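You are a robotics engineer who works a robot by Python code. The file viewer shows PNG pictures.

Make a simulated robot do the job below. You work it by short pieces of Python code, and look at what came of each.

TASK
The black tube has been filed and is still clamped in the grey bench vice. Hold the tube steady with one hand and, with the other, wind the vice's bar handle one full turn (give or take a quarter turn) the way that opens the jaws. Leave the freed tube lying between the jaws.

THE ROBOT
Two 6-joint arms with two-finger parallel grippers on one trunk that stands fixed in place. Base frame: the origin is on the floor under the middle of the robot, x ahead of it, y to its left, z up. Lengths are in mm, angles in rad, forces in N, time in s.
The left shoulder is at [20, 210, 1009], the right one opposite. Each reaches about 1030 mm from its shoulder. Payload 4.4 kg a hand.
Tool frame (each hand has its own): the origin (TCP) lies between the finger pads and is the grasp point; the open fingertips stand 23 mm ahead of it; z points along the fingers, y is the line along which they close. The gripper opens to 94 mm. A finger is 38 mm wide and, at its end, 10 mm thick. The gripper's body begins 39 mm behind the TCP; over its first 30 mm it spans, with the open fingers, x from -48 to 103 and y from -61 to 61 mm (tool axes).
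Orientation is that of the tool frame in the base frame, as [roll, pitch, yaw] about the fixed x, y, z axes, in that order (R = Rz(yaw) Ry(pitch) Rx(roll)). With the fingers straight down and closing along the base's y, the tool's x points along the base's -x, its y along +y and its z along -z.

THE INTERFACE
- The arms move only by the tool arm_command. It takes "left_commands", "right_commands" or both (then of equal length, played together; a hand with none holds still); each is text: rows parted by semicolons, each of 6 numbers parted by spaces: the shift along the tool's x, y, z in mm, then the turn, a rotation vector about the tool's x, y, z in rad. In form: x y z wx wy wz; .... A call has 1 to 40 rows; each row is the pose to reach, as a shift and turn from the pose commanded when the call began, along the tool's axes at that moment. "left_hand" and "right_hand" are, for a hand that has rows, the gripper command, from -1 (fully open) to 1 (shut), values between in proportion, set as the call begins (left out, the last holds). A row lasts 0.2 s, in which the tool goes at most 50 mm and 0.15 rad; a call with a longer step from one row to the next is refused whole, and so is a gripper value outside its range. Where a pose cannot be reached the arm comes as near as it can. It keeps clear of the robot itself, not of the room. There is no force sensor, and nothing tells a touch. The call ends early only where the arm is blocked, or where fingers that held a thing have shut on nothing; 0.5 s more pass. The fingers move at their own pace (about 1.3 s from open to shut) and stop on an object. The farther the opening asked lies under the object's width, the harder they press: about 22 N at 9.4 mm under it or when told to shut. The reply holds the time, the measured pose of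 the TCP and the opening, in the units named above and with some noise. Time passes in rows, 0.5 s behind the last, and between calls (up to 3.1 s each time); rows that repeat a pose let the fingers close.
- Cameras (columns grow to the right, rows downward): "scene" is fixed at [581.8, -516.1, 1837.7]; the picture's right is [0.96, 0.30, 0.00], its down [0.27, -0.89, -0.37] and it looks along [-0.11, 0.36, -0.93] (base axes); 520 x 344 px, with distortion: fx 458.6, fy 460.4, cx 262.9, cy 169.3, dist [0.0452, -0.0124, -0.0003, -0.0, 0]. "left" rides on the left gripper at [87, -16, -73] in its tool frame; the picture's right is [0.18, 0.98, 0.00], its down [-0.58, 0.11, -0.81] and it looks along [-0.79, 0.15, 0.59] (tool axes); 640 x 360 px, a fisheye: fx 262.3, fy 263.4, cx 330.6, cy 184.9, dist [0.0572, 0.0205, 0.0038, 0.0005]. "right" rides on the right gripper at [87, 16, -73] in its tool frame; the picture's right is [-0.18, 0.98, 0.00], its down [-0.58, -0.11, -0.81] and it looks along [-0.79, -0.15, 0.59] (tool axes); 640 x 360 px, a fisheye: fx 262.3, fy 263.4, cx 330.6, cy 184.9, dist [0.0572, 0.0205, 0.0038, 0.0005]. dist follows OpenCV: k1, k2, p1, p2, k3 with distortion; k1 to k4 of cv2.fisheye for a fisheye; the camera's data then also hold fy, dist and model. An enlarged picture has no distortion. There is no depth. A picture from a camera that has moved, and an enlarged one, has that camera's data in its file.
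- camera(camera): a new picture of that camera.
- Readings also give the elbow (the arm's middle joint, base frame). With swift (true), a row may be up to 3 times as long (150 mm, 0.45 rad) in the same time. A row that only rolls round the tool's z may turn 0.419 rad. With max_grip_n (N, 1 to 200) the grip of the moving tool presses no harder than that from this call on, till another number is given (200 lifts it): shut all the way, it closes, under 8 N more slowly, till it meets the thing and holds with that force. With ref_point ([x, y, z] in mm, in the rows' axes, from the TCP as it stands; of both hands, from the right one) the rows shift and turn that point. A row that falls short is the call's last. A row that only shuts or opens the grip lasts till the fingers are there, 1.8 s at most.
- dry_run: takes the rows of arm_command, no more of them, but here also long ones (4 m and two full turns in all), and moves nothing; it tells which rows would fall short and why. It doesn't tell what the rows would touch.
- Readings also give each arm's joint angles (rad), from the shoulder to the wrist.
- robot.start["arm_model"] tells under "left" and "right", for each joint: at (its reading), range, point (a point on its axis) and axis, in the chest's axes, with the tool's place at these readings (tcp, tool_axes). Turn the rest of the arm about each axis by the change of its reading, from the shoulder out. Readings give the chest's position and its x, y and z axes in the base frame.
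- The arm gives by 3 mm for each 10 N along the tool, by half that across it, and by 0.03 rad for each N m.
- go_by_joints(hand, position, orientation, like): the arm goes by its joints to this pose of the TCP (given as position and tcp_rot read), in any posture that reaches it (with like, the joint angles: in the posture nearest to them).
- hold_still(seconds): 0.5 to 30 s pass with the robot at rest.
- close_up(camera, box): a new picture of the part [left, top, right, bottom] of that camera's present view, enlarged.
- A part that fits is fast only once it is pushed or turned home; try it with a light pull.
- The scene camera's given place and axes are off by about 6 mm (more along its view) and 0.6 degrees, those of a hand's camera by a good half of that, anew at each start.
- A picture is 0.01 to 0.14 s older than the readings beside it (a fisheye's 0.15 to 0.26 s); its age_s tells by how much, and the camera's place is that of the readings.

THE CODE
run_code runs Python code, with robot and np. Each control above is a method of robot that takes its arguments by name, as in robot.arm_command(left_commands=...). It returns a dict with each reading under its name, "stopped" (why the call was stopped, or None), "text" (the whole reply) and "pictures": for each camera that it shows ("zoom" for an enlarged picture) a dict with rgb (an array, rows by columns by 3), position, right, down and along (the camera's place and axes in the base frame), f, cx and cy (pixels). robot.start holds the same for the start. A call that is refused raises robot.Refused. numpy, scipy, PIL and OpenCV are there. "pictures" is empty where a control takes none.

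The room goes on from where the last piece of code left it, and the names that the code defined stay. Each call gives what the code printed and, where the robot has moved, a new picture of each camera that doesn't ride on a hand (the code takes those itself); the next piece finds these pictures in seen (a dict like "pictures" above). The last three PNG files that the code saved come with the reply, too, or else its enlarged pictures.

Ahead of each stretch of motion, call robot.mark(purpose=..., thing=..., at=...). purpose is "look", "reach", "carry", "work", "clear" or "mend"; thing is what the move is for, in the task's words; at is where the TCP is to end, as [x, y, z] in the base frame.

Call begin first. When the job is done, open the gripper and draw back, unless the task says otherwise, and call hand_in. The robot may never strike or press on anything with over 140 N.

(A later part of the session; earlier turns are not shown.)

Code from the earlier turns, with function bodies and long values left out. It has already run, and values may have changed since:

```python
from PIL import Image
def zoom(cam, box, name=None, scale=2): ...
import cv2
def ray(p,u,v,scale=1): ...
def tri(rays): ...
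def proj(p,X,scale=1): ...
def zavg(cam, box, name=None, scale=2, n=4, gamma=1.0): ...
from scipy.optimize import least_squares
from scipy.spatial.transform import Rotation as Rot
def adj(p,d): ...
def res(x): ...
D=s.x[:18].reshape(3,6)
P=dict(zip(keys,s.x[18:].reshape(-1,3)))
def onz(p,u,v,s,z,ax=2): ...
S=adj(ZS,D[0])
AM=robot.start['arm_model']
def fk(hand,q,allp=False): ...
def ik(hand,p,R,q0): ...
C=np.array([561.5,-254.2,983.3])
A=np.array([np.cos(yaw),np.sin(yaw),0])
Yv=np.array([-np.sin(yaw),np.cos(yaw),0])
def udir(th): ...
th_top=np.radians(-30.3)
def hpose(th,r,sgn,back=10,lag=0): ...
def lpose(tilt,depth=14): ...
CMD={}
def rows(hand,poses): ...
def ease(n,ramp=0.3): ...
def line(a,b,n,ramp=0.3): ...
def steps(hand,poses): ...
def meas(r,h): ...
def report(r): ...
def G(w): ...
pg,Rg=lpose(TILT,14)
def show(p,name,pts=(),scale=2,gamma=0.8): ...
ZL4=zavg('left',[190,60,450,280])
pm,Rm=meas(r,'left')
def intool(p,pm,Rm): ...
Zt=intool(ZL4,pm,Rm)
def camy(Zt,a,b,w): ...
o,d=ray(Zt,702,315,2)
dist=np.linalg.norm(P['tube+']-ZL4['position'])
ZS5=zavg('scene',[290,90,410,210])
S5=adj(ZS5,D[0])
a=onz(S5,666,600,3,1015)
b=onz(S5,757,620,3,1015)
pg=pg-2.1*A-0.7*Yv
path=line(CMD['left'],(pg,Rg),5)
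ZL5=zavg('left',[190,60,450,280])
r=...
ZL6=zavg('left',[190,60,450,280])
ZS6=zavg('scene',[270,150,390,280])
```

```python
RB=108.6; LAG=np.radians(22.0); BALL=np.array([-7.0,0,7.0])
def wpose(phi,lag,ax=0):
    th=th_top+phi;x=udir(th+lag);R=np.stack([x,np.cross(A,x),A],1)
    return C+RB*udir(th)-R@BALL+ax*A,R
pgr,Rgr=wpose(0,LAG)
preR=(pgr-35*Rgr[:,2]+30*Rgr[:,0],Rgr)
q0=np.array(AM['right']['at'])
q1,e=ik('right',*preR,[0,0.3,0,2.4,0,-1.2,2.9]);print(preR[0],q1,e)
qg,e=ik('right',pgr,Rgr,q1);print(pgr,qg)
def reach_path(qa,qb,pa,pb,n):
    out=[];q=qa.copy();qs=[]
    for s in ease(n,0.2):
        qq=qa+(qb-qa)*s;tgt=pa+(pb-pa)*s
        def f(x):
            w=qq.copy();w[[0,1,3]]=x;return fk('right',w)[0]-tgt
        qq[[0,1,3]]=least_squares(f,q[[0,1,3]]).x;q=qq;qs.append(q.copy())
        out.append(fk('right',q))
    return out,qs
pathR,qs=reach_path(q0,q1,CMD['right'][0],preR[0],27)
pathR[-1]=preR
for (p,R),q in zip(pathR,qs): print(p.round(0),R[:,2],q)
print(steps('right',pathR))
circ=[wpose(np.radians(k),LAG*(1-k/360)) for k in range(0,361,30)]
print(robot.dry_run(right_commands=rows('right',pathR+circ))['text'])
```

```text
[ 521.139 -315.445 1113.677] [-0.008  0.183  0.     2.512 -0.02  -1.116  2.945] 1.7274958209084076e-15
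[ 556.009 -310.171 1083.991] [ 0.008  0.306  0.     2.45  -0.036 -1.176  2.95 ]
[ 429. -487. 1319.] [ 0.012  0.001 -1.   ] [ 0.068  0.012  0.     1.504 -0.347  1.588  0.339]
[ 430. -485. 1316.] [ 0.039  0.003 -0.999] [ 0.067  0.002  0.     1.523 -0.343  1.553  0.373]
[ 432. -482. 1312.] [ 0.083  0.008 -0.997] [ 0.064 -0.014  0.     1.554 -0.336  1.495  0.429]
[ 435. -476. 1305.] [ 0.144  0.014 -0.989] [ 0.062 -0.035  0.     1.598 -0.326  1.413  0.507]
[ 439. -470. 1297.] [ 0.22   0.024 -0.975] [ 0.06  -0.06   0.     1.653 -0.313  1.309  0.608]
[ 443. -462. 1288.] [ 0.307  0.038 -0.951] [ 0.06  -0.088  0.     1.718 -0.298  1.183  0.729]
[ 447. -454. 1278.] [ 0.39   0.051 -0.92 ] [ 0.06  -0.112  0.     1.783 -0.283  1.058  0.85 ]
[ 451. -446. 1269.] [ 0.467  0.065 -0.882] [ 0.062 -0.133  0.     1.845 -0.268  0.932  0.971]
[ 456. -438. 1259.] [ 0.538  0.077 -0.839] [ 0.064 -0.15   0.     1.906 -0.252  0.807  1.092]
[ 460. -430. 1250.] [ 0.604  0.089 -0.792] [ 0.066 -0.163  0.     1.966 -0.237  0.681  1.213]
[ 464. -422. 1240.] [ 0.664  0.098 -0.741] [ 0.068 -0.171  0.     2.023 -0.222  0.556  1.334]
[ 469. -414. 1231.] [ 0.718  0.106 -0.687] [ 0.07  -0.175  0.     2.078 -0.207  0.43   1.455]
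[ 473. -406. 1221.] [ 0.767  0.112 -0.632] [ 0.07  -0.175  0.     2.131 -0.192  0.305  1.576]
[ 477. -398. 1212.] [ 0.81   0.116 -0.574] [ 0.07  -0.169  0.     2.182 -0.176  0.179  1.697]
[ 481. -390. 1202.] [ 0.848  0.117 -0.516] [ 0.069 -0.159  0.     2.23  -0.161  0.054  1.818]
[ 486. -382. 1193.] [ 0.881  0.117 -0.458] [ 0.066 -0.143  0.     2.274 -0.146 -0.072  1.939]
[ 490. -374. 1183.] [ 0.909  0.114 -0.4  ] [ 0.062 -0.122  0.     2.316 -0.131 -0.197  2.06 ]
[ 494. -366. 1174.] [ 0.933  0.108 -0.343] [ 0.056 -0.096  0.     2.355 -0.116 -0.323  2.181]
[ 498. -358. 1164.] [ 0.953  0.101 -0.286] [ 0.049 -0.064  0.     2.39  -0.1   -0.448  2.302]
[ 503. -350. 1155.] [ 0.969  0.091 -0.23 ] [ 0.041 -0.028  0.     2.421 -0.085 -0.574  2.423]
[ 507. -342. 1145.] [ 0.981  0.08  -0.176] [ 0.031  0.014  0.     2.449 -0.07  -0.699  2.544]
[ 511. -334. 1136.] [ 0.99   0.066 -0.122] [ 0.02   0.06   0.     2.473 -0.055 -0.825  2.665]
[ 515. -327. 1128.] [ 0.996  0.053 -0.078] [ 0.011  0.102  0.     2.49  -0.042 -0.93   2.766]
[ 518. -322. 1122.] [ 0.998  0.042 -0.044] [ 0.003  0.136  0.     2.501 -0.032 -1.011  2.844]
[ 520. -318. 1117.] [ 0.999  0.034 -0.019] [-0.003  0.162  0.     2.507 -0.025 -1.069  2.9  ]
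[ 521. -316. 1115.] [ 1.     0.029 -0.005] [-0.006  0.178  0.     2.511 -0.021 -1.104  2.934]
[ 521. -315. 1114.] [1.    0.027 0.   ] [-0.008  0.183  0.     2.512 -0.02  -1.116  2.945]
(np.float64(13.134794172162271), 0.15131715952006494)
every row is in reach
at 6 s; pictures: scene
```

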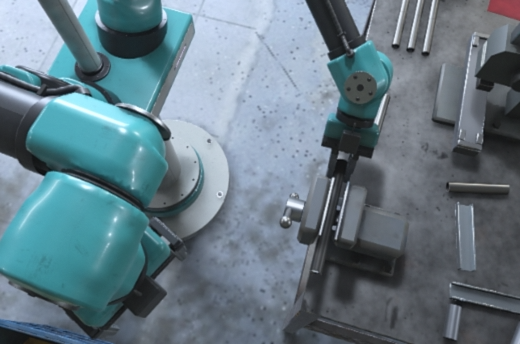

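```python
pathR,qs=reach_path(q0,q1,CMD['right'][0],preR[0],28);pathR[-1]=preR
print(steps('right',pathR),Rot.from_matrix(CMD['right'][1].T@preR[1]).magnitude())
t=robot.dry_run(right_commands=rows('right',pathR+circ[1:]))['text'];print(t)
if t.startswith('every'):
    robot.mark(purpose="reach",thing="vice's bar handle",at=pgr.round(1).tolist())
    r=robot.arm_command(right_commands=rows('right',pathR),right_hand=G(56));CMD['right']=preR
    report(r)
    R1=robot.camera(camera='right')['pictures']['right']
    KP=[P[k] for k in P]
    show(R1,'r1.png',KP,3)
    ZR4=zavg('right',[190,20,450,240]);show(ZR4,'zr.png',KP)
    ZL7=zavg('left',[140,60,400,280]);show(ZL7,'zl.png',KP)
```

```text
(np.float64(12.666911671573981), 0.14591603441611467) 2.9332710586940154
every row is in reach
time_s: 12.3
left_position: [630.4, -157.5, 1013.3]
left_tcp_rot: [-3.136, 0.782, 1.604]
left_gripper_width: 21.6
left_joint angles: [-0.511, 0.85, 0.0, 1.426, 0.576, 0.714, -1.443]
left_elbow: [349.4, 130.2, 1331.8]
right_position: [520.8, -316.2, 1112.1]
right_tcp_rot: [-1.594, -1.426, -1.517]
right_gripper_width: 56.2
right_joint angles: [-0.007, 0.183, 0.0, 2.515, -0.024, -1.114, 2.946]
right_elbow: [145.7, -362.0, 1434.7]
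right joints allow a turn about the tool's z of: [2.967, -2.967]
chest position: [0.9, -0.6, 1008.5]
chest axes: [[1.0, 0.0, 0.0], [0.0, 1.0, 0.0], [0.0, 0.0, 1.0]]
stopped None
left err [ 1.502 -0.249 -1.5  ] [0.003 0.004 0.002]
right err [-0.339 -0.755 -1.577] [-0.     0.003  0.004]
right {'position': [450.8, -345.8, 1196.9], 'right': [0.0285, -0.9458, -0.3236], 'down': [-0.8137, 0.166, -0.557], 'along': [0.5805, 0.2793, -0.7648], 'f': 534.5, 'cx': 349.9, 'cy': 462.8, 'age_s': 0.214} (640, 640, 3)
left {'position': [610.8, -43.0, 1005.2], 'right': [0.9785, 0.1584, -0.1324], 'down': [0.107, 0.1595, 0.9813], 'along': [0.1765, -0.9744, 0.1392], 'f': 534.7, 'cx': 486.0, 'cy': 361.3, 'age_s': 0.222} (640, 640, 3)
at 12 s; pictures: scene, r1.png, zr.png, zl.png
```

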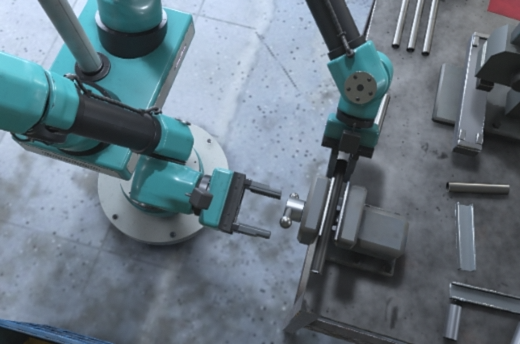

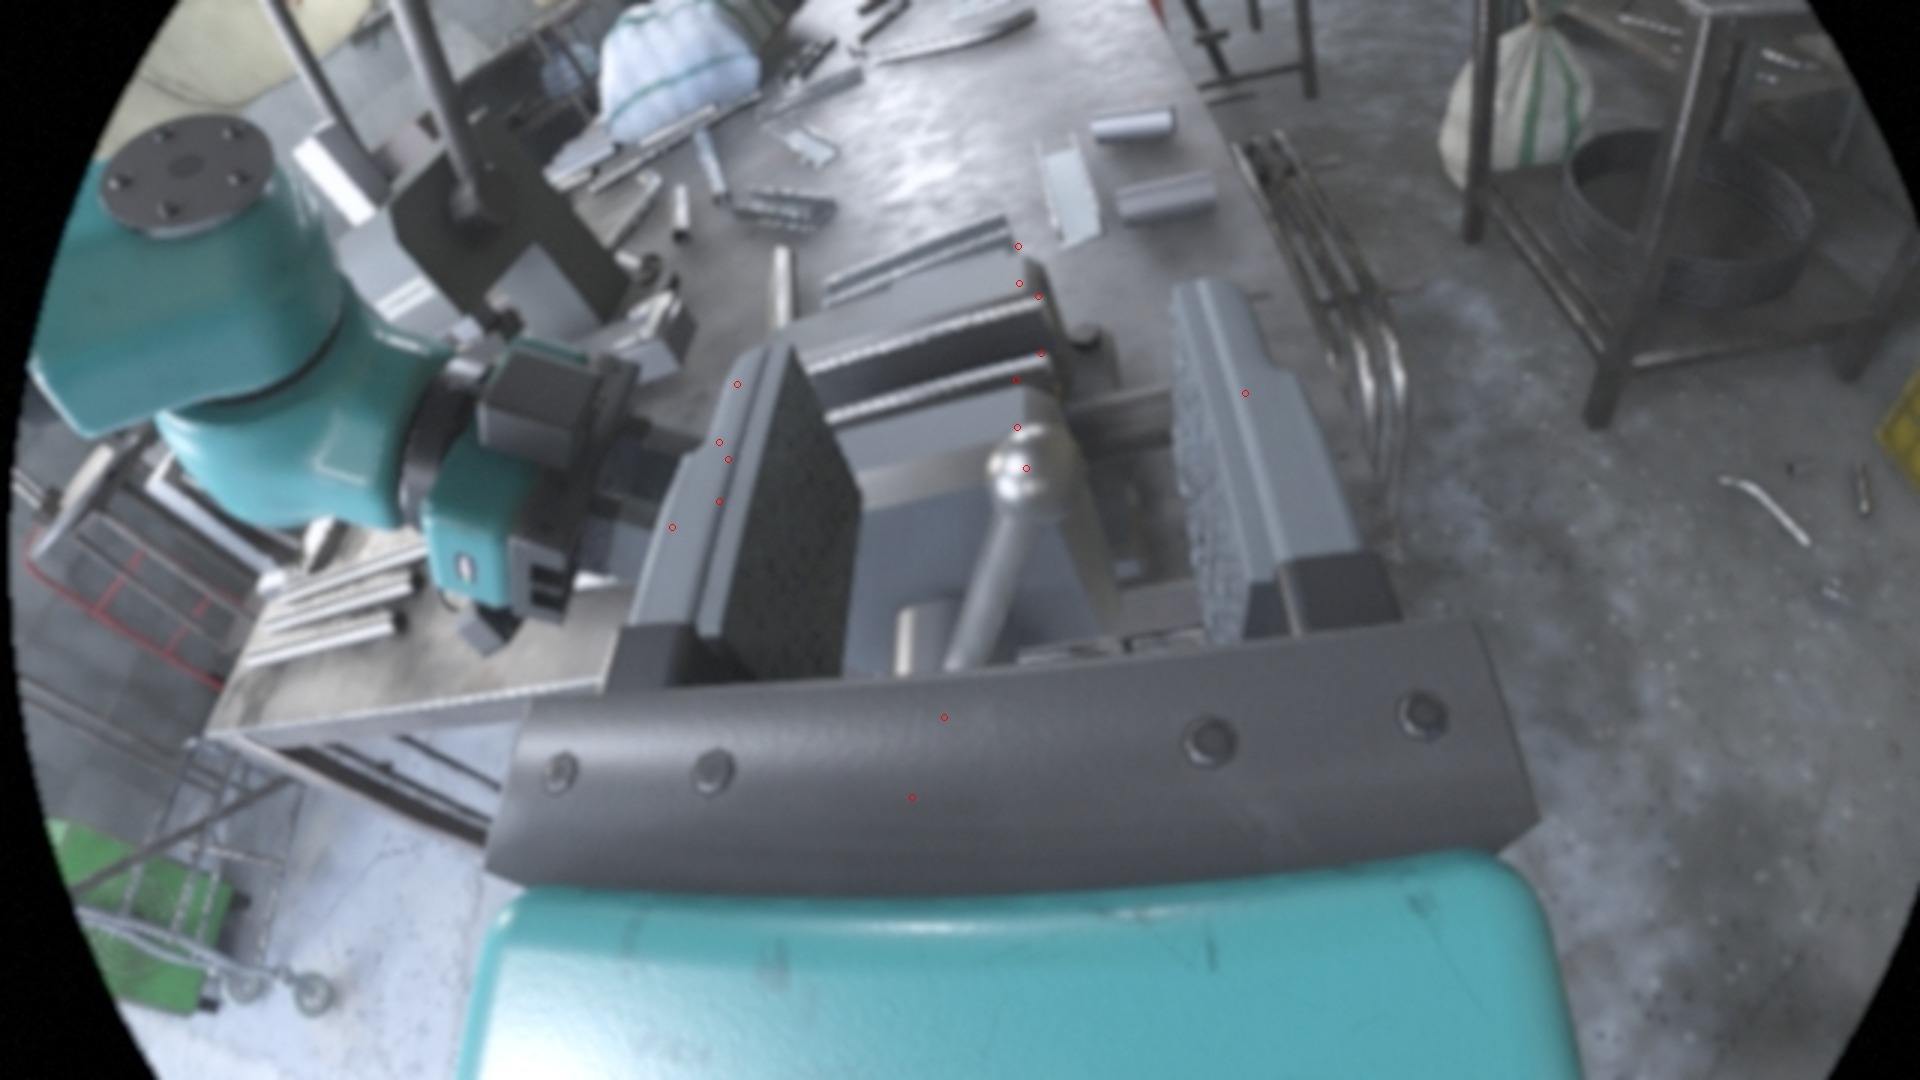

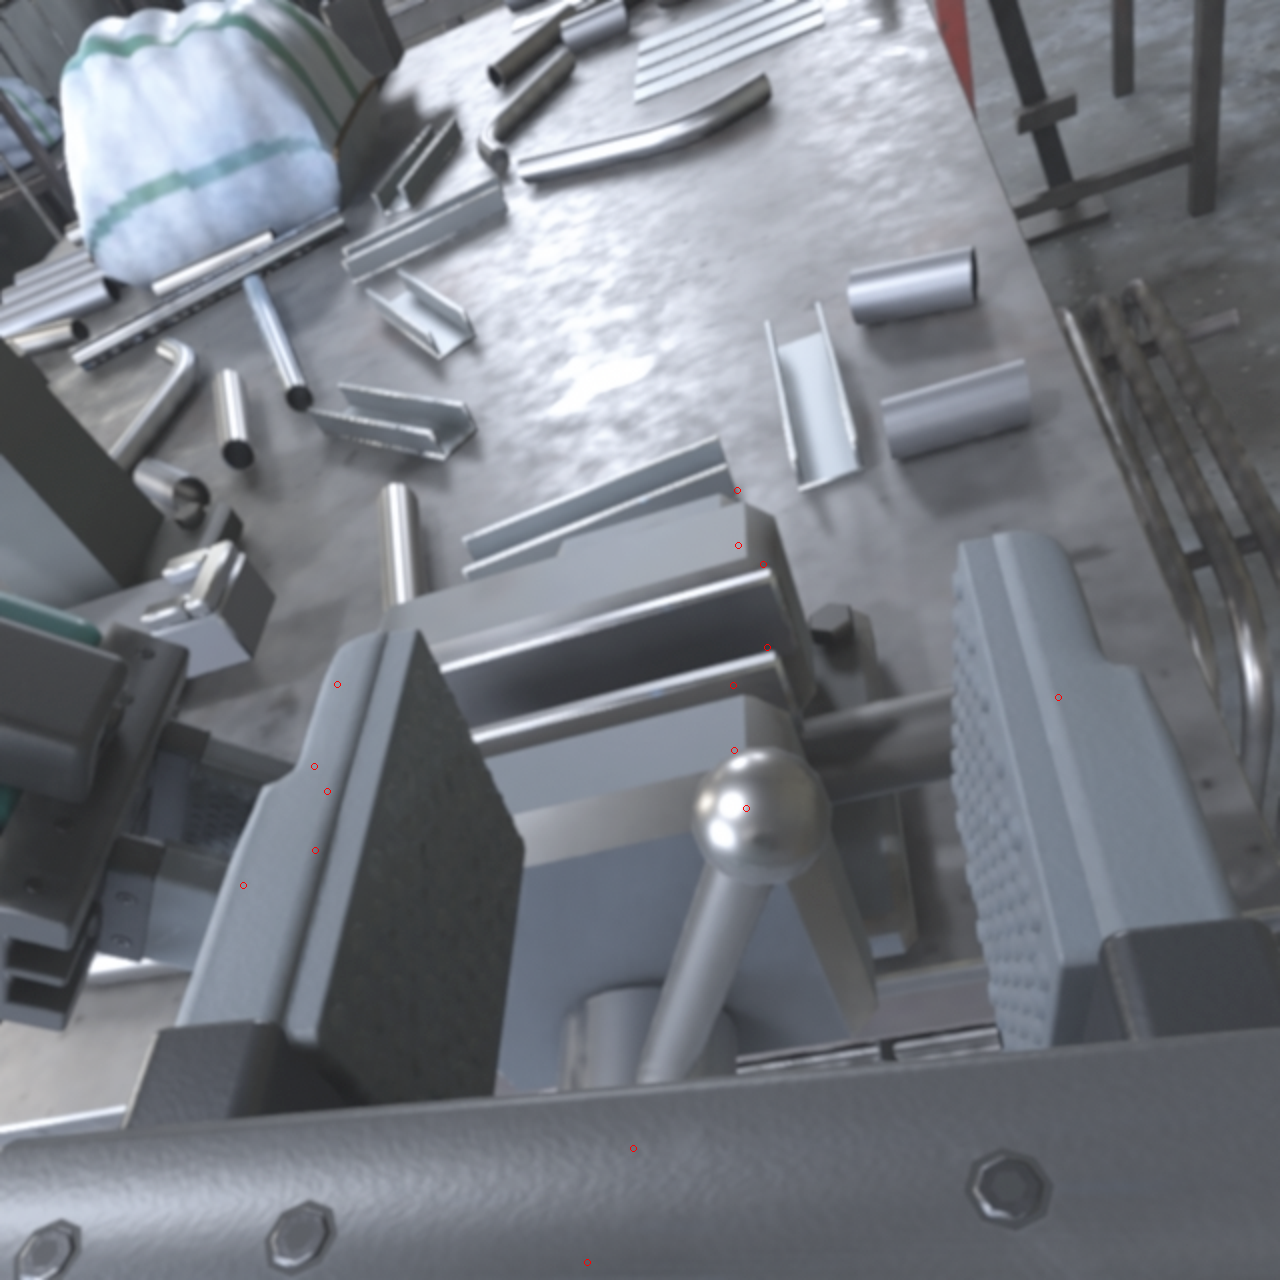

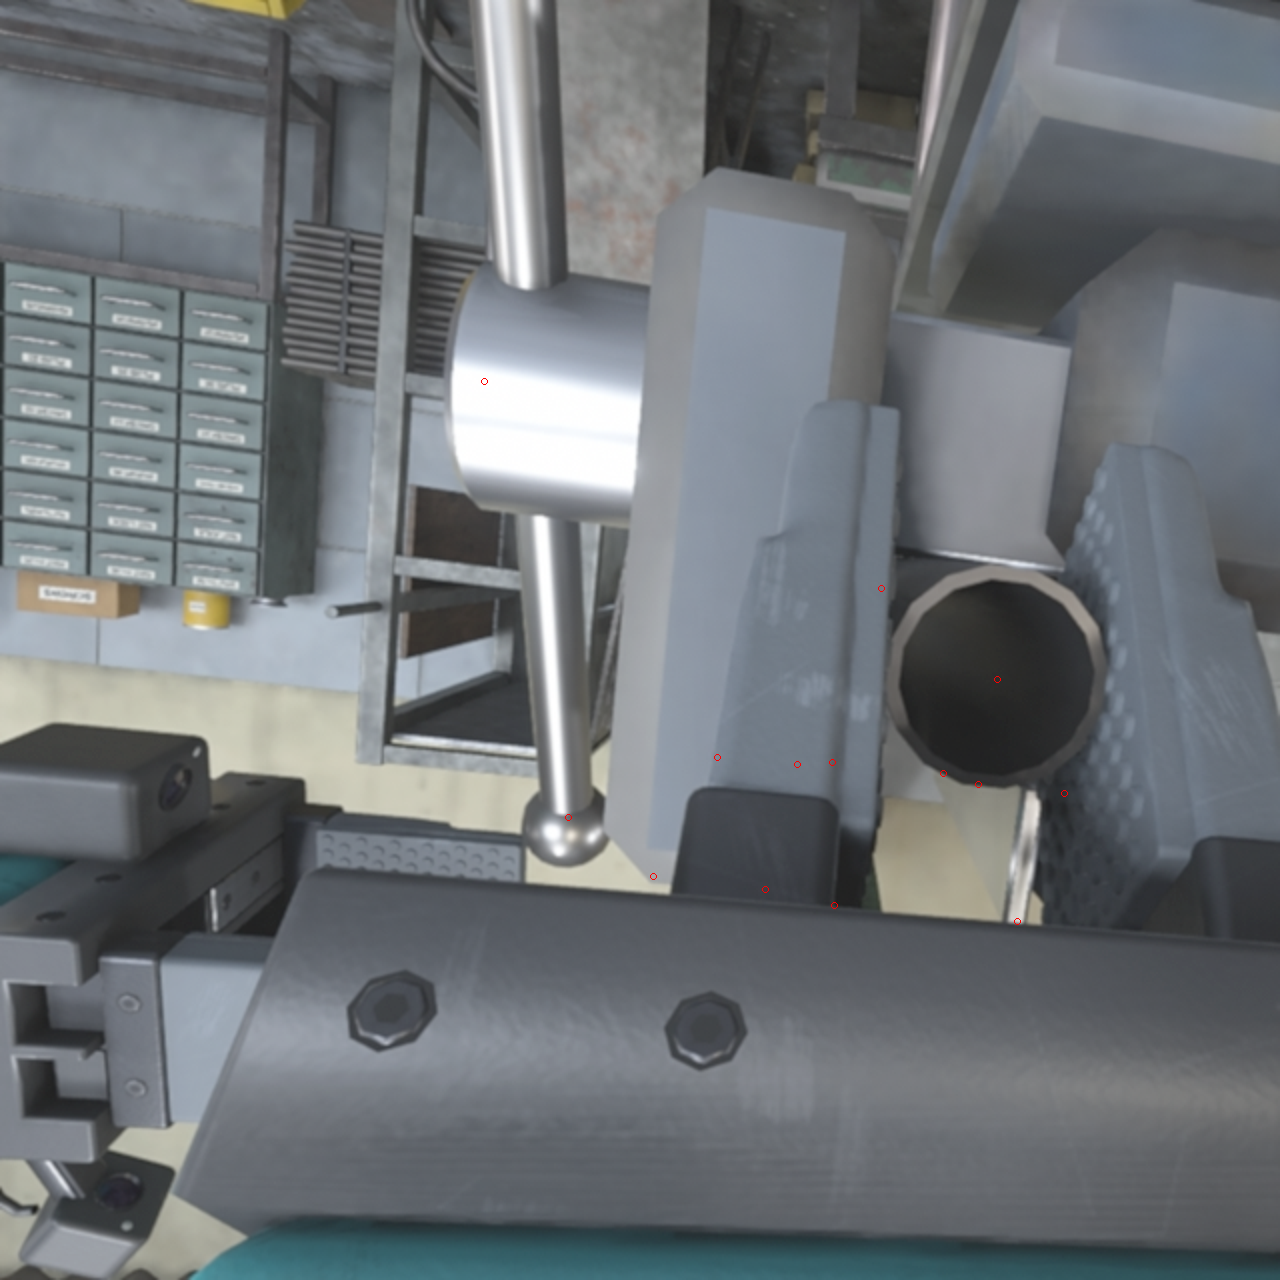

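```python
pm,Rm=meas(r,'right')
Zt=intool(ZR4,pm,Rm);print(Zt['position'])
print(camy(Zt,(419,630),(959,543),57.5));print(camy(Zt,(319,1043),(1063,967),57.5))
o,d=ray(Zt,761,815,2)
ang=np.linalg.norm(ray(Zt,694,815,2)[1]-ray(Zt,829,815,2)[1]);print('ang',ang)
X,e=tri([ray(ZR4,761,815,2),ray(ZL7,565,825,2),ray(S,283,386,2)]);print(X,e,np.linalg.norm(X-ZR4['position'])*ang)
print(tri([ray(ZR4,761,815,2),ray(ZL7,565,825,2)]),tri([ray(ZR4,761,815,2),ray(S,283,386,2)]))
for dist in(164,166,168): print(dist,o+d*dist)
print('left cam dia',np.linalg.norm(ray(ZL7,523,828,2)[1]-ray(ZL7,608,828,2)[1])*np.linalg.norm(X-ZL7['position']))
# right fingertips as the other cameras see them
tips=[pm+Rm@np.array(c) for c in[(17,28.7,22),(17,-28.7,22),(-17,28.7,22),(-17,-28.7,22),(17,28.7,-30),(17,-28.7,-30),(-17,28.7,-30)]]
print(proj(ZL7,np.array(tips),2))
ZS7=zavg('scene',[225,170,315,245]);show(adj(ZS7,D[0]),'zs.png',tips+[P['top']],3)
print(proj(adj(ZS7,D[0]),np.array(tips+[P['top']]),3))
```

```text
[ 87.634  14.943 -71.163]
(np.float64(14.984876988709825), np.float64(116.16508065677418), array([-67.617,  94.458]), array([-67.501,  94.541]))
(np.float64(14.854827565330538), np.float64(79.967585153592), array([-67.467,  42.931]), array([-67.378,  43.07 ]))
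ang 0.12497244940827773
[ 562.119 -310.219 1078.225] [2.0, 1.1, 1.4] 20.815199604400394
(array([ 560.88 , -311.606, 1078.944]), [1.2, 1.2]) (array([ 563.147, -309.619, 1074.95 ]), [1.1, 1.1])
164 [-33.304   1.68   38.81 ]
166 [-34.779   1.519  40.151]
168 [-36.254   1.357  41.492]
left cam dia 19.44904417938537
[[ 511.664  942.809]
 [ 436.595 1065.38 ]
 [ 514.888  831.384]
 [ 437.545  933.211]
 [ 312.97   927.881]
 [ 190.102 1050.943]
 [ 309.616  812.972]]
scene {'position': [581.8, -516.1, 1837.7], 'right': [0.9551, 0.2963, 0.0], 'down': [0.2749, -0.886, -0.3735], 'along': [-0.1107, 0.3567, -0.9276], 'f': 2131.7, 'cx': 226.8, 'cy': -3.5, 'age_s': 0.048} (347, 520, 3)
[[760.813 871.497]
 [891.511 389.211]
 [766.972 900.237]
 [891.969 438.156]
 [321.441 751.485]
 [458.656 274.376]
 [346.579 785.236]
 [995.704 724.466]]
at 12 s; pictures: zs.png
```

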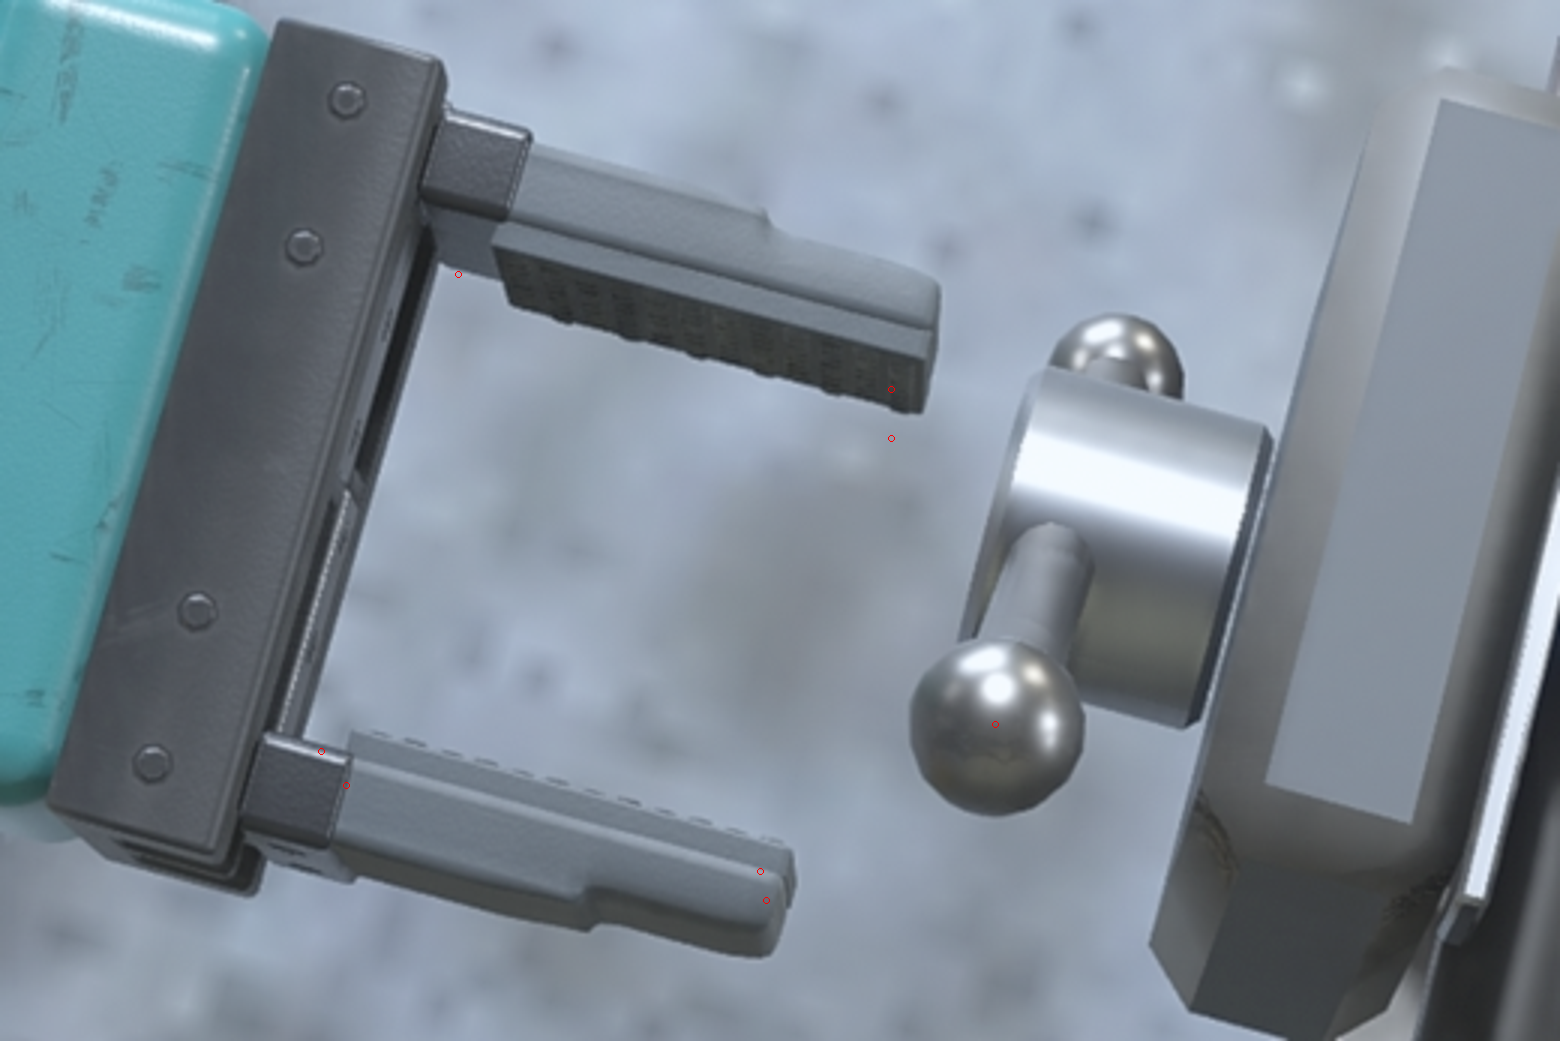

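```python
C=np.array([561.5,-254.2,983.3])+np.array([-1.7,-2.1,1.2])
BALL=np.array([-7.0,0,6.0])
pgr,Rgr=wpose(0,LAG)
robot.mark(purpose="reach",thing="vice's bar handle",at=pgr.round(1).tolist())
r=robot.arm_command(right_commands=rows('right',line(CMD['right'],(pgr,Rgr),4)));CMD['right']=(pgr,Rgr)
report(r)
if r['stopped'] is None:
    r=robot.arm_command(right_commands='0 0 0 0 0 0',right_hand=1);report(r)
ZR5=zavg('right',[250,80,430,240]);show(ZR5,'zr.png')
ZL8=zavg('left',[140,60,400,280]);show(ZL8,'zl.png')
JAW0=zavg('left',[250,60,400,180])
ZS8=zavg('scene',[270,150,390,280]);show(ZS8,'zs.png')
```

```text
time_s: 13.6
left_position: [630.4, -157.6, 1013.3]
left_tcp_rot: [-3.137, 0.782, 1.604]
left_gripper_width: 21.6
left_joint angles: [-0.511, 0.85, 0.0, 1.426, 0.574, 0.714, -1.443]
left_elbow: [349.4, 130.2, 1331.8]
right_position: [554.3, -312.6, 1084.3]
right_tcp_rot: [-1.589, -1.427, -1.52]
right_gripper_width: 56.2
right_joint angles: [0.012, 0.298, 0.0, 2.452, -0.044, -1.166, 2.951]
right_elbow: [198.5, -364.1, 1416.5]
right joints allow a turn about the tool's z of: [0.0, -5.934]
chest position: [1.0, -0.6, 1008.5]
chest axes: [[1.0, 0.0, -0.0001], [0.0, 1.0, 0.0], [0.0001, 0.0, 1.0]]
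stopped None
left err [ 1.502 -0.349 -1.5  ] [0.003 0.003 0.003]
right err [-1.009 -0.356 -0.891] [-0.001  0.003  0.006]
time_s: 14.5
left_position: [630.4, -157.6, 1013.3]
left_tcp_rot: [-3.135, 0.782, 1.604]
left_gripper_width: 21.6
left_joint angles: [-0.511, 0.85, 0.0, 1.426, 0.574, 0.714, -1.443]
left_elbow: [349.4, 130.2, 1331.8]
right_position: [554.4, -312.7, 1084.5]
right_tcp_rot: [-1.586, -1.429, -1.525]
right_gripper_width: 21.7
right_joint angles: [0.012, 0.298, 0.0, 2.45, -0.044, -1.166, 2.951]
right_elbow: [198.5, -364.1, 1416.5]
right joints allow a turn about the tool's z of: [0.0, -5.934]
chest position: [0.9, -0.6, 1008.5]
chest axes: [[1.0, 0.0, 0.0], [0.0, 1.0, 0.0], [0.0, 0.0, 1.0]]
stopped None
left err [ 1.502 -0.349 -1.5  ] [0.003 0.005 0.002]
right err [-0.909 -0.456 -0.691] [-0.003  0.002  0.004]
right {'position': [484.8, -342.4, 1171.2], 'right': [0.0281, -0.9464, -0.3217], 'down': [-0.8117, 0.1662, -0.5598], 'along': [0.5834, 0.2768, -0.7636], 'f': 861.4, 'cx': 284.2, 'cy': 411.8, 'age_s': 0.189} (640, 640, 3)
left {'position': [610.8, -43.0, 1005.3], 'right': [0.9785, 0.1586, -0.1323], 'down': [0.1069, 0.1591, 0.9814], 'along': [0.1766, -0.9744, 0.1387], 'f': 534.7, 'cx': 486.0, 'cy': 361.3, 'age_s': 0.197} (640, 640, 3)
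left {'position': [610.8, -43.0, 1005.3], 'right': [0.9785, 0.1586, -0.1323], 'down': [0.1069, 0.1591, 0.9814], 'along': [0.1766, -0.9744, 0.1387], 'f': 1025.4, 'cx': 344.8, 'cy': 595.6, 'age_s': 0.197} (640, 640, 3)
scene {'position': [581.8, -516.1, 1837.7], 'right': [0.9551, 0.2963, 0.0], 'down': [0.2749, -0.886, -0.3735], 'along': [-0.1107, 0.3567, -0.9276], 'f': 1230.2, 'cx': 80.5, 'cy': 51.4, 'age_s': 0.09} (347, 520, 3)
at 15 s; pictures: scene, zr.png, zl.png, zs.png
```

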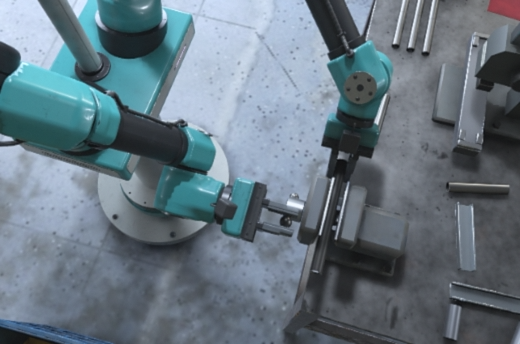

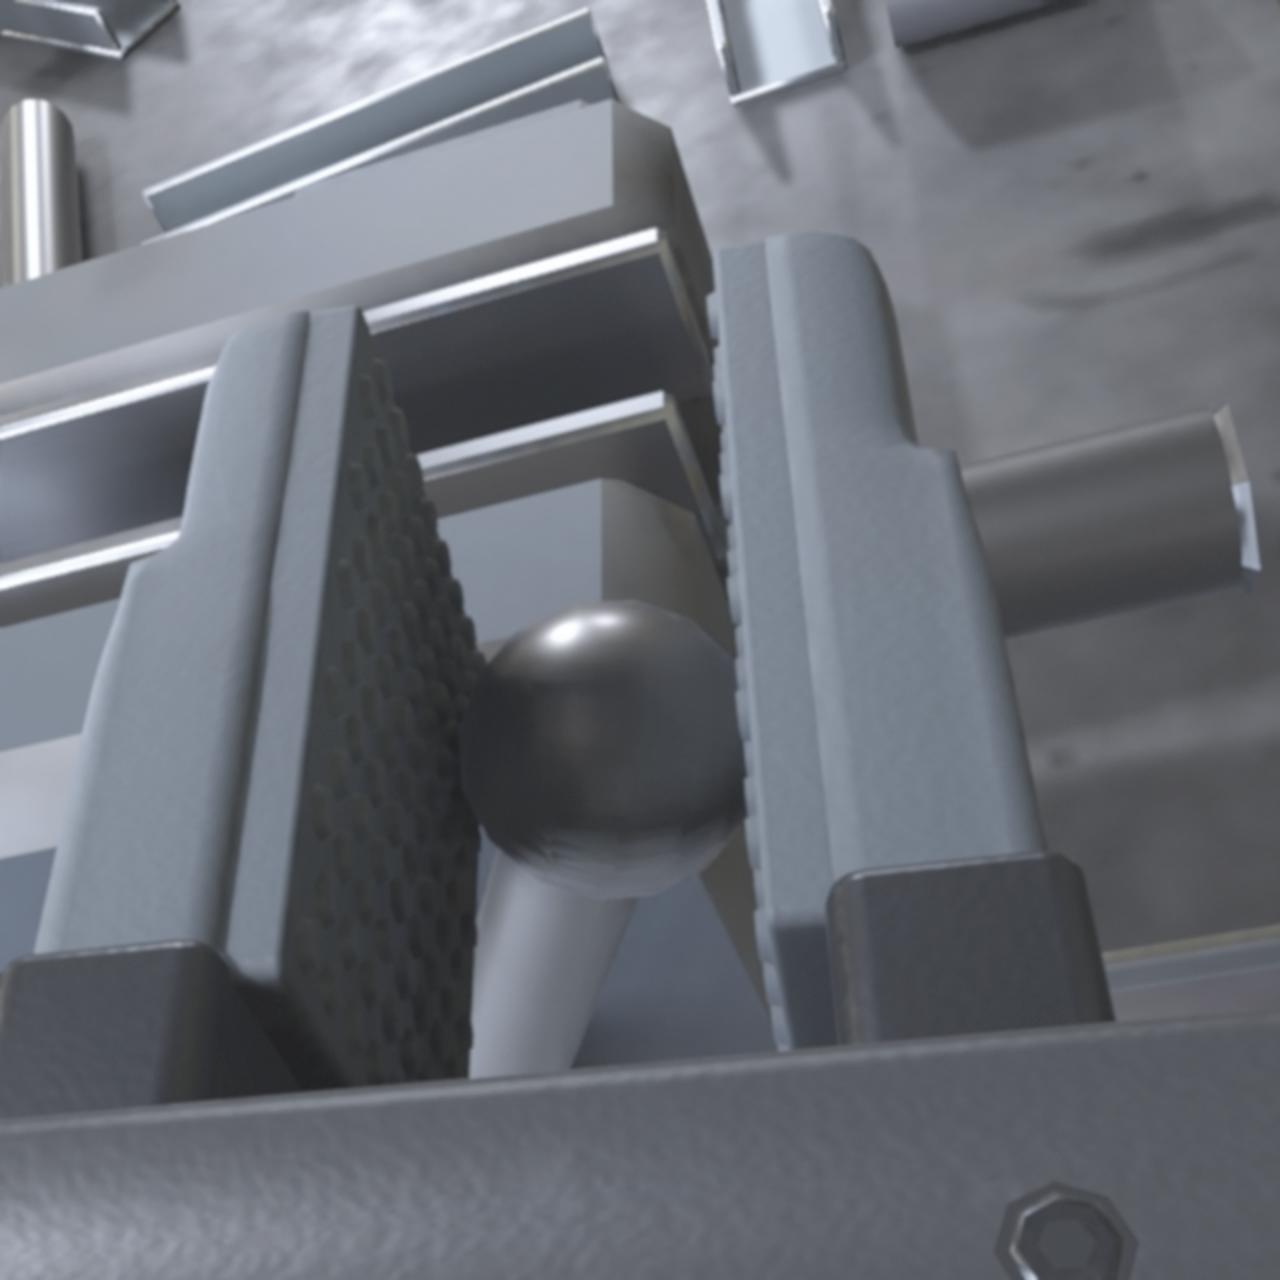

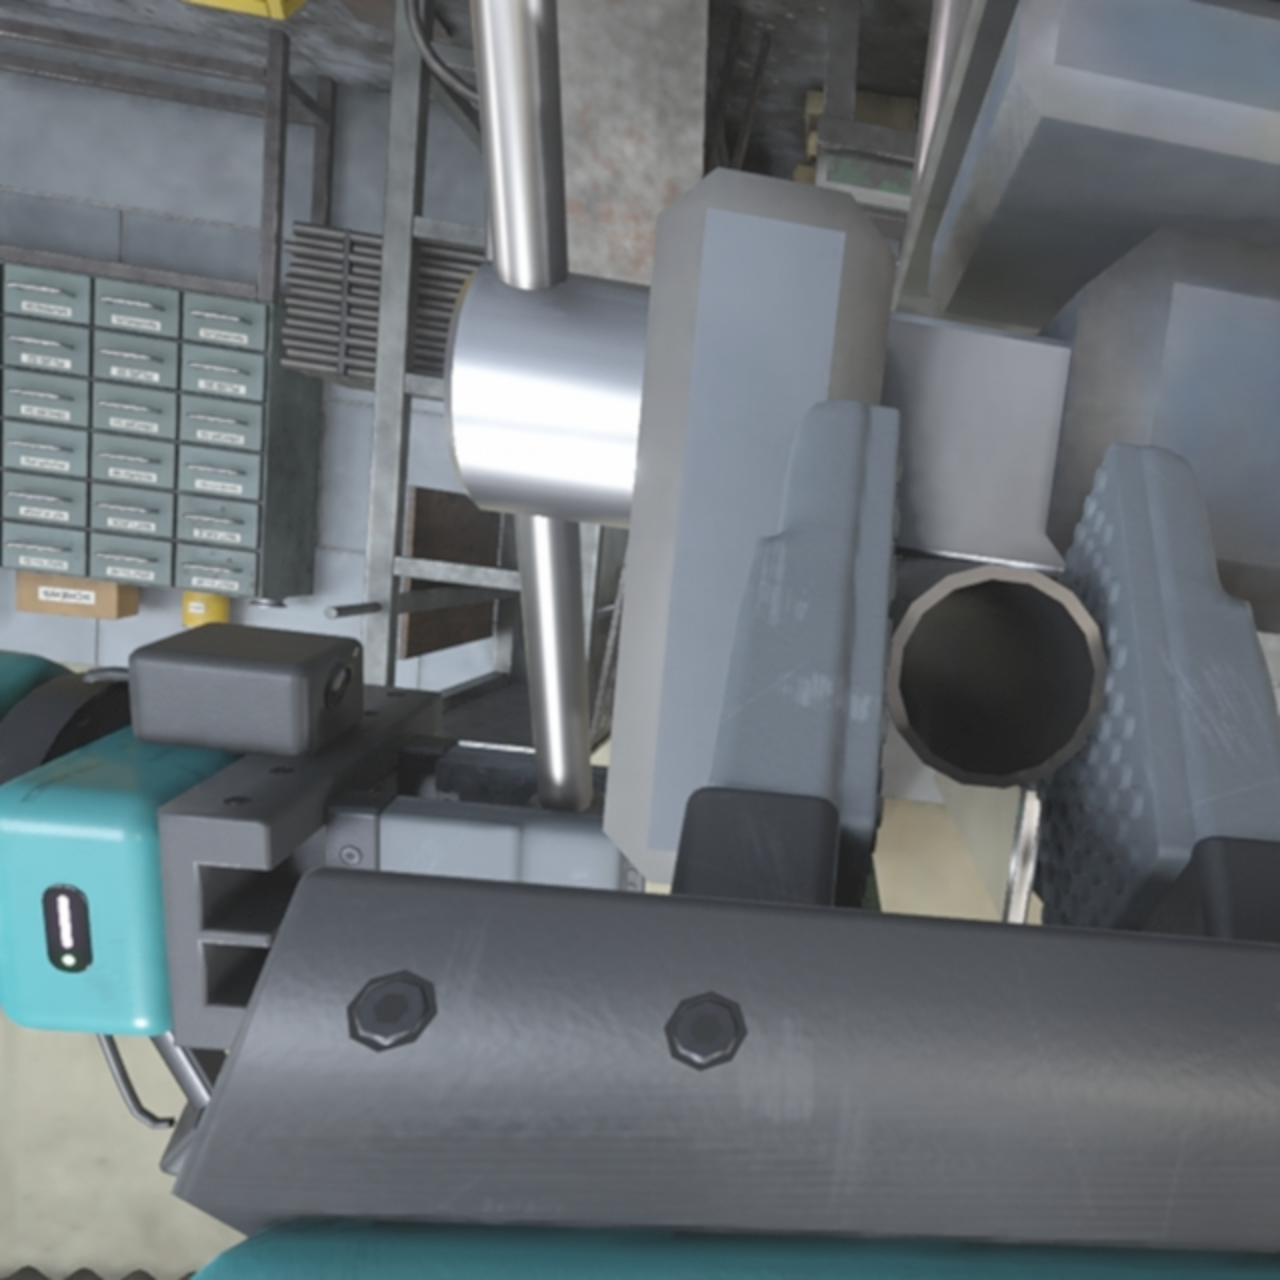

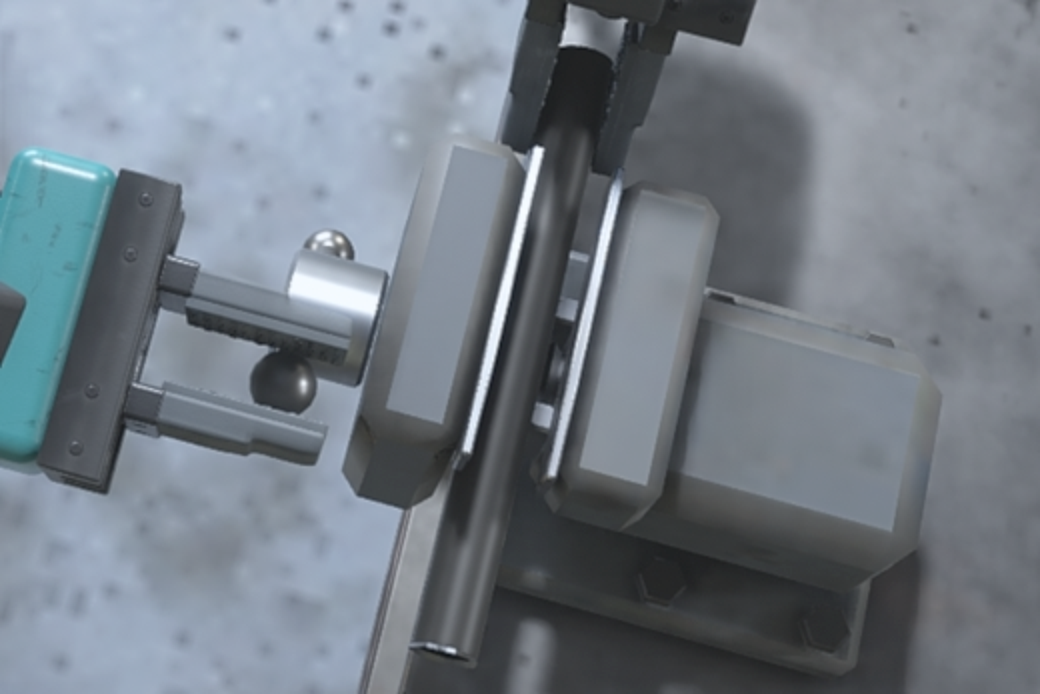

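```python
PITCH=4.0
def wp(deg): return wpose(np.radians(deg),LAG*(1-deg/360),-PITCH*deg/360)
def wrows(degs):
    p0,R0=CMD['right'];out=[];prev=0
    for k in degs:
        p,R=wp(k);d=R0.T@(p-p0);M=R0.T@R;w=np.arctan2(M[1,0],M[0,0]);w+=2*np.pi*np.round((prev-w)/(2*np.pi));prev=w
        out.append('%.2f %.2f %.2f 0 0 %.5f'%(*d,w))
    return '; '.join(out)
print(robot.dry_run(right_commands=wrows(np.linspace(9,360,40)))['text'])
robot.mark(purpose="work",thing="vice's bar handle",at=wp(10)[0].round(1).tolist())
r=robot.arm_command(right_commands=wrows([2,5,8,10]));CMD['right']=wp(10);report(r)
ZR6=zavg('right',[250,80,430,240]);show(ZR6,'zr.png',scale=1)
JAW1=zavg('left',[250,60,400,180])
Image.fromarray(np.hstack([JAW0['rgb'],JAW1['rgb']])).save('jaw.png')
ZS9=zavg('scene',[270,150,390,280]);show(ZS9,'zs.png')
```

```text
every row is in reach
time_s: 15.7
left_position: [630.3, -157.7, 1013.3]
left_tcp_rot: [-3.135, 0.782, 1.604]
left_gripper_width: 21.6
left_joint angles: [-0.511, 0.85, 0.0, 1.426, 0.576, 0.714, -1.443]
left_elbow: [349.4, 130.2, 1331.8]
right_position: [555.2, -294.7, 1092.7]
right_tcp_rot: [1.604, -1.55, 1.568]
right_gripper_width: 21.7
right_joint angles: [-0.042, 0.293, 0.0, 2.449, 0.019, -1.161, 2.761]
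right_elbow: [193.8, -351.4, 1421.7]
right joints allow a turn about the tool's z of: [0.175, -5.76]
chest position: [0.9, -0.7, 1008.5]
chest axes: [[1.0, -0.0001, 0.0], [0.0001, 1.0, 0.0001], [0.0, -0.0001, 1.0]]
stopped None
left err [ 1.402 -0.449 -1.5  ] [0.003 0.005 0.002]
right err [ 0.495 -0.705 -0.653] [-0.002  0.001  0.003]
right {'position': [483.2, -310.6, 1182.0], 'right': [0.0254, -0.9866, -0.1613], 'down': [-0.8084, 0.0747, -0.5839], 'along': [0.5882, 0.1452, -0.7956], 'f': 861.4, 'cx': 284.2, 'cy': 411.8, 'age_s': 0.208} (640, 640, 3)
left {'position': [610.8, -43.1, 1005.2], 'right': [0.9786, 0.1579, -0.1324], 'down': [0.1071, 0.1591, 0.9814], 'along': [0.1761, -0.9745, 0.1388], 'f': 1025.4, 'cx': 344.8, 'cy': 595.6, 'age_s': 0.216} (640, 640, 3)
scene {'position': [581.8, -516.1, 1837.7], 'right': [0.9551, 0.2963, 0.0], 'down': [0.2749, -0.886, -0.3735], 'along': [-0.1107, 0.3567, -0.9276], 'f': 1230.2, 'cx': 80.5, 'cy': 51.4, 'age_s': 0.109} (347, 520, 3)
at 16 s; pictures: scene, zr.png, jaw.png, zs.png
```

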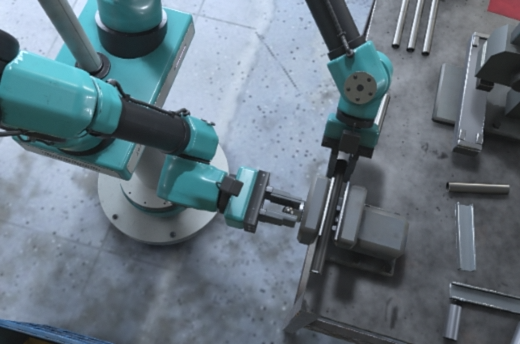

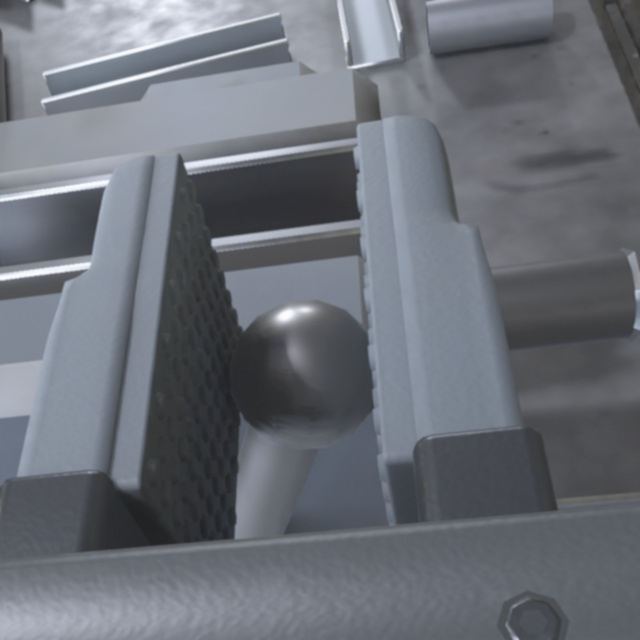

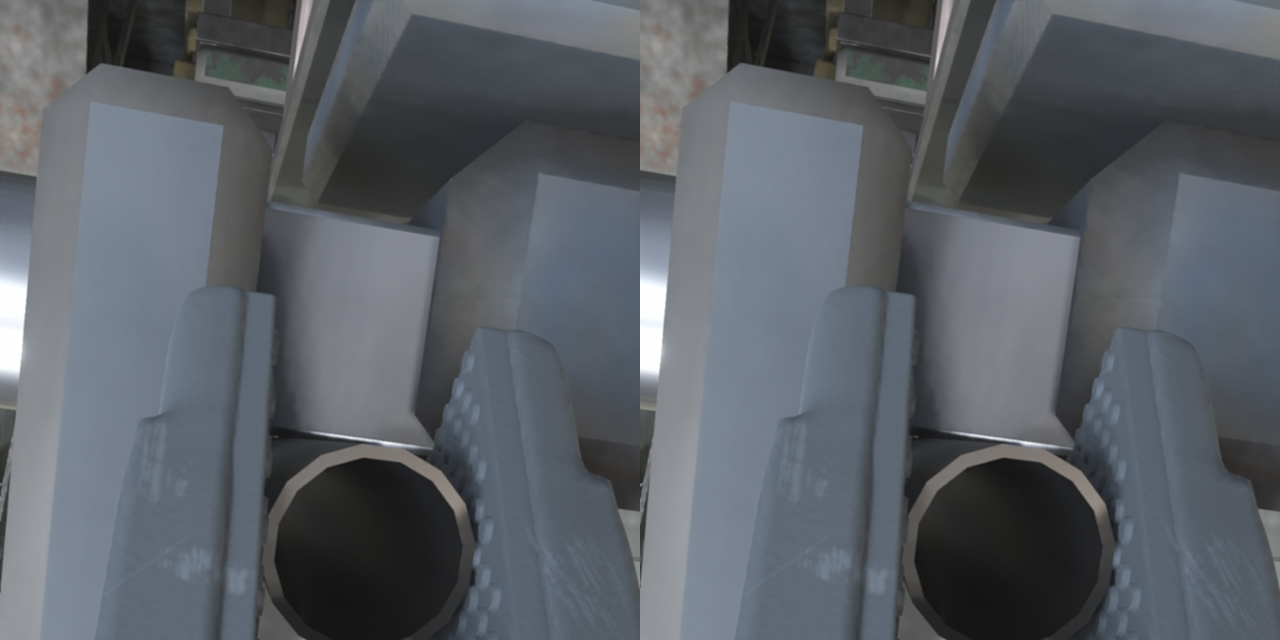

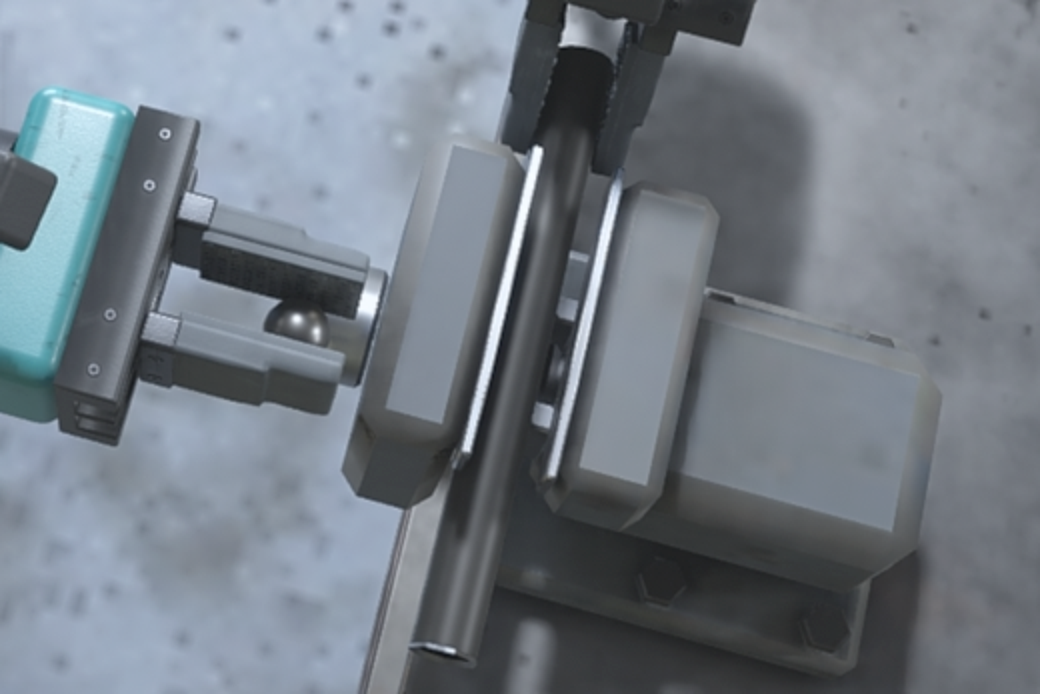

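```python
def shift(a,b,box):
    x0,y0,x1,y1=box
    ga=cv2.cvtColor(a['rgb'],cv2.COLOR_RGB2GRAY).astype(np.float32)[y0:y1,x0:x1];gb=cv2.cvtColor(b['rgb'],cv2.COLOR_RGB2GRAY).astype(np.float32)[y0:y1,x0:x1]
    cc,W=cv2.findTransformECC(ga,gb,np.eye(2,3,dtype=np.float32),cv2.MOTION_TRANSLATION,(3,200,1e-7),None,3)
    return W[:,2],cc
sj=shift(JAW0,JAW1,(70,95,235,260));sb=shift(JAW0,JAW1,(500,150,620,280));print(sj,sb,shift(JAW0,JAW1,(320,5,450,190)))
dpx=(sj[0]-sb[0])[0];print('mm',dpx/ (1025.4/143),'per turn',dpx/(1025.4/143)*36)
```

```text
(array([-0.04 , -0.533], dtype=float32), 0.9700959163343875) (array([ 0.716, -0.11 ], dtype=float32), 0.9988231689506254) (array([0.628, 0.005], dtype=float32), 0.9992976381205878)
mm -0.10542338 per turn -3.7952418
at 16 s; pictures: none, as the robot has not moved
```

```python
def edge(p,a,b,w=7):
    g=p['rgb'][:,:,2].astype(float);xs=[]
    for y in range(a[1],b[1]):
        xc=int(round(a[0]+(b[0]-a[0])*(y-a[1])/(b[1]-a[1])));d=np.diff(g[y,xc-w:xc+w+1])**2
        xs.append(xc-w+0.5+(d*np.arange(2*w)).sum()/d.sum())
    return np.mean(xs)
for a,b in(((88,115),(75,260)),((221,135),(208,270)),((538,182),(526,250))):
    print(edge(JAW1,a,b)-edge(JAW0,a,b))
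```

```text
-0.43789420121846945
-0.36697988844605334
0.681603870567983
at 16 s; pictures: none, as the robot has not moved
```

```python
PITCH=5.0
degs=10+np.cumsum([3.8,7.4]+[9.1]*36+[7.4,3.8]);print(degs[-1])
t=robot.dry_run(right_commands=wrows(degs))['text'];print(t)
if t.startswith('every'):
    robot.mark(purpose="work",thing="vice's bar handle",at=wp(360)[0].round(1).tolist())
    r=robot.arm_command(right_commands=wrows(degs));CMD['right']=wp(degs[-1]);report(r)
    ZR7=zavg('right',[250,80,430,240]);show(ZR7,'zr.png',scale=1)
    JAW2=zavg('left',[250,60,400,180])
    Image.fromarray(np.hstack([JAW0['rgb'],JAW2['rgb']])).save('jaw.png')
    ZS10=zavg('scene',[270,150,390,280]);show(ZS10,'zs.png')
```

```text
360.0000000000001
every row is in reach
time_s: 24.1
left_position: [630.2, -157.3, 1013.2]
left_tcp_rot: [-3.135, 0.782, 1.604]
left_gripper_width: 21.6
left_joint angles: [-0.511, 0.848, 0.0, 1.428, 0.576, 0.712, -1.443]
left_elbow: [350.5, 131.9, 1332.6]
right_position: [549.6, -312.0, 1083.1]
right_tcp_rot: [-1.588, -1.039, -1.528]
right_gripper_width: 21.7
right_joint angles: [0.014, 0.295, 0.0, 2.468, -0.038, -1.175, -2.946]
right_elbow: [193.8, -359.9, 1417.8]
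right joints allow a turn about the tool's z of: [5.934, 0.0]
chest position: [1.0, -0.6, 1008.5]
chest axes: [[1.0, -0.0002, -0.0002], [0.0002, 1.0, 0.0], [0.0002, 0.0, 1.0]]
stopped None
left err [ 1.302 -0.049 -1.6  ] [0.003 0.005 0.002]
right err [-0.779  2.899 -1.209] [0.003 0.009 0.001]
right {'position': [479.6, -372.6, 1150.0], 'right': [0.0143, -0.7547, -0.6559], 'down': [-0.8203, 0.3662, -0.4393], 'along': [0.5718, 0.5443, -0.6138], 'f': 861.4, 'cx': 284.2, 'cy': 411.8, 'age_s': 0.195} (640, 640, 3)
left {'position': [610.5, -42.8, 1005.1], 'right': [0.9785, 0.1585, -0.1324], 'down': [0.107, 0.1591, 0.9814], 'along': [0.1766, -0.9744, 0.1388], 'f': 1025.4, 'cx': 344.8, 'cy': 595.6, 'age_s': 0.203} (640, 640, 3)
scene {'position': [581.8, -516.1, 1837.7], 'right': [0.9551, 0.2963, 0.0], 'down': [0.2749, -0.886, -0.3735], 'along': [-0.1107, 0.3567, -0.9276], 'f': 1230.2, 'cx': 80.5, 'cy': 51.4, 'age_s': 0.062} (347, 520, 3)
at 24 s; pictures: scene, zr.png, jaw.png, zs.png
```

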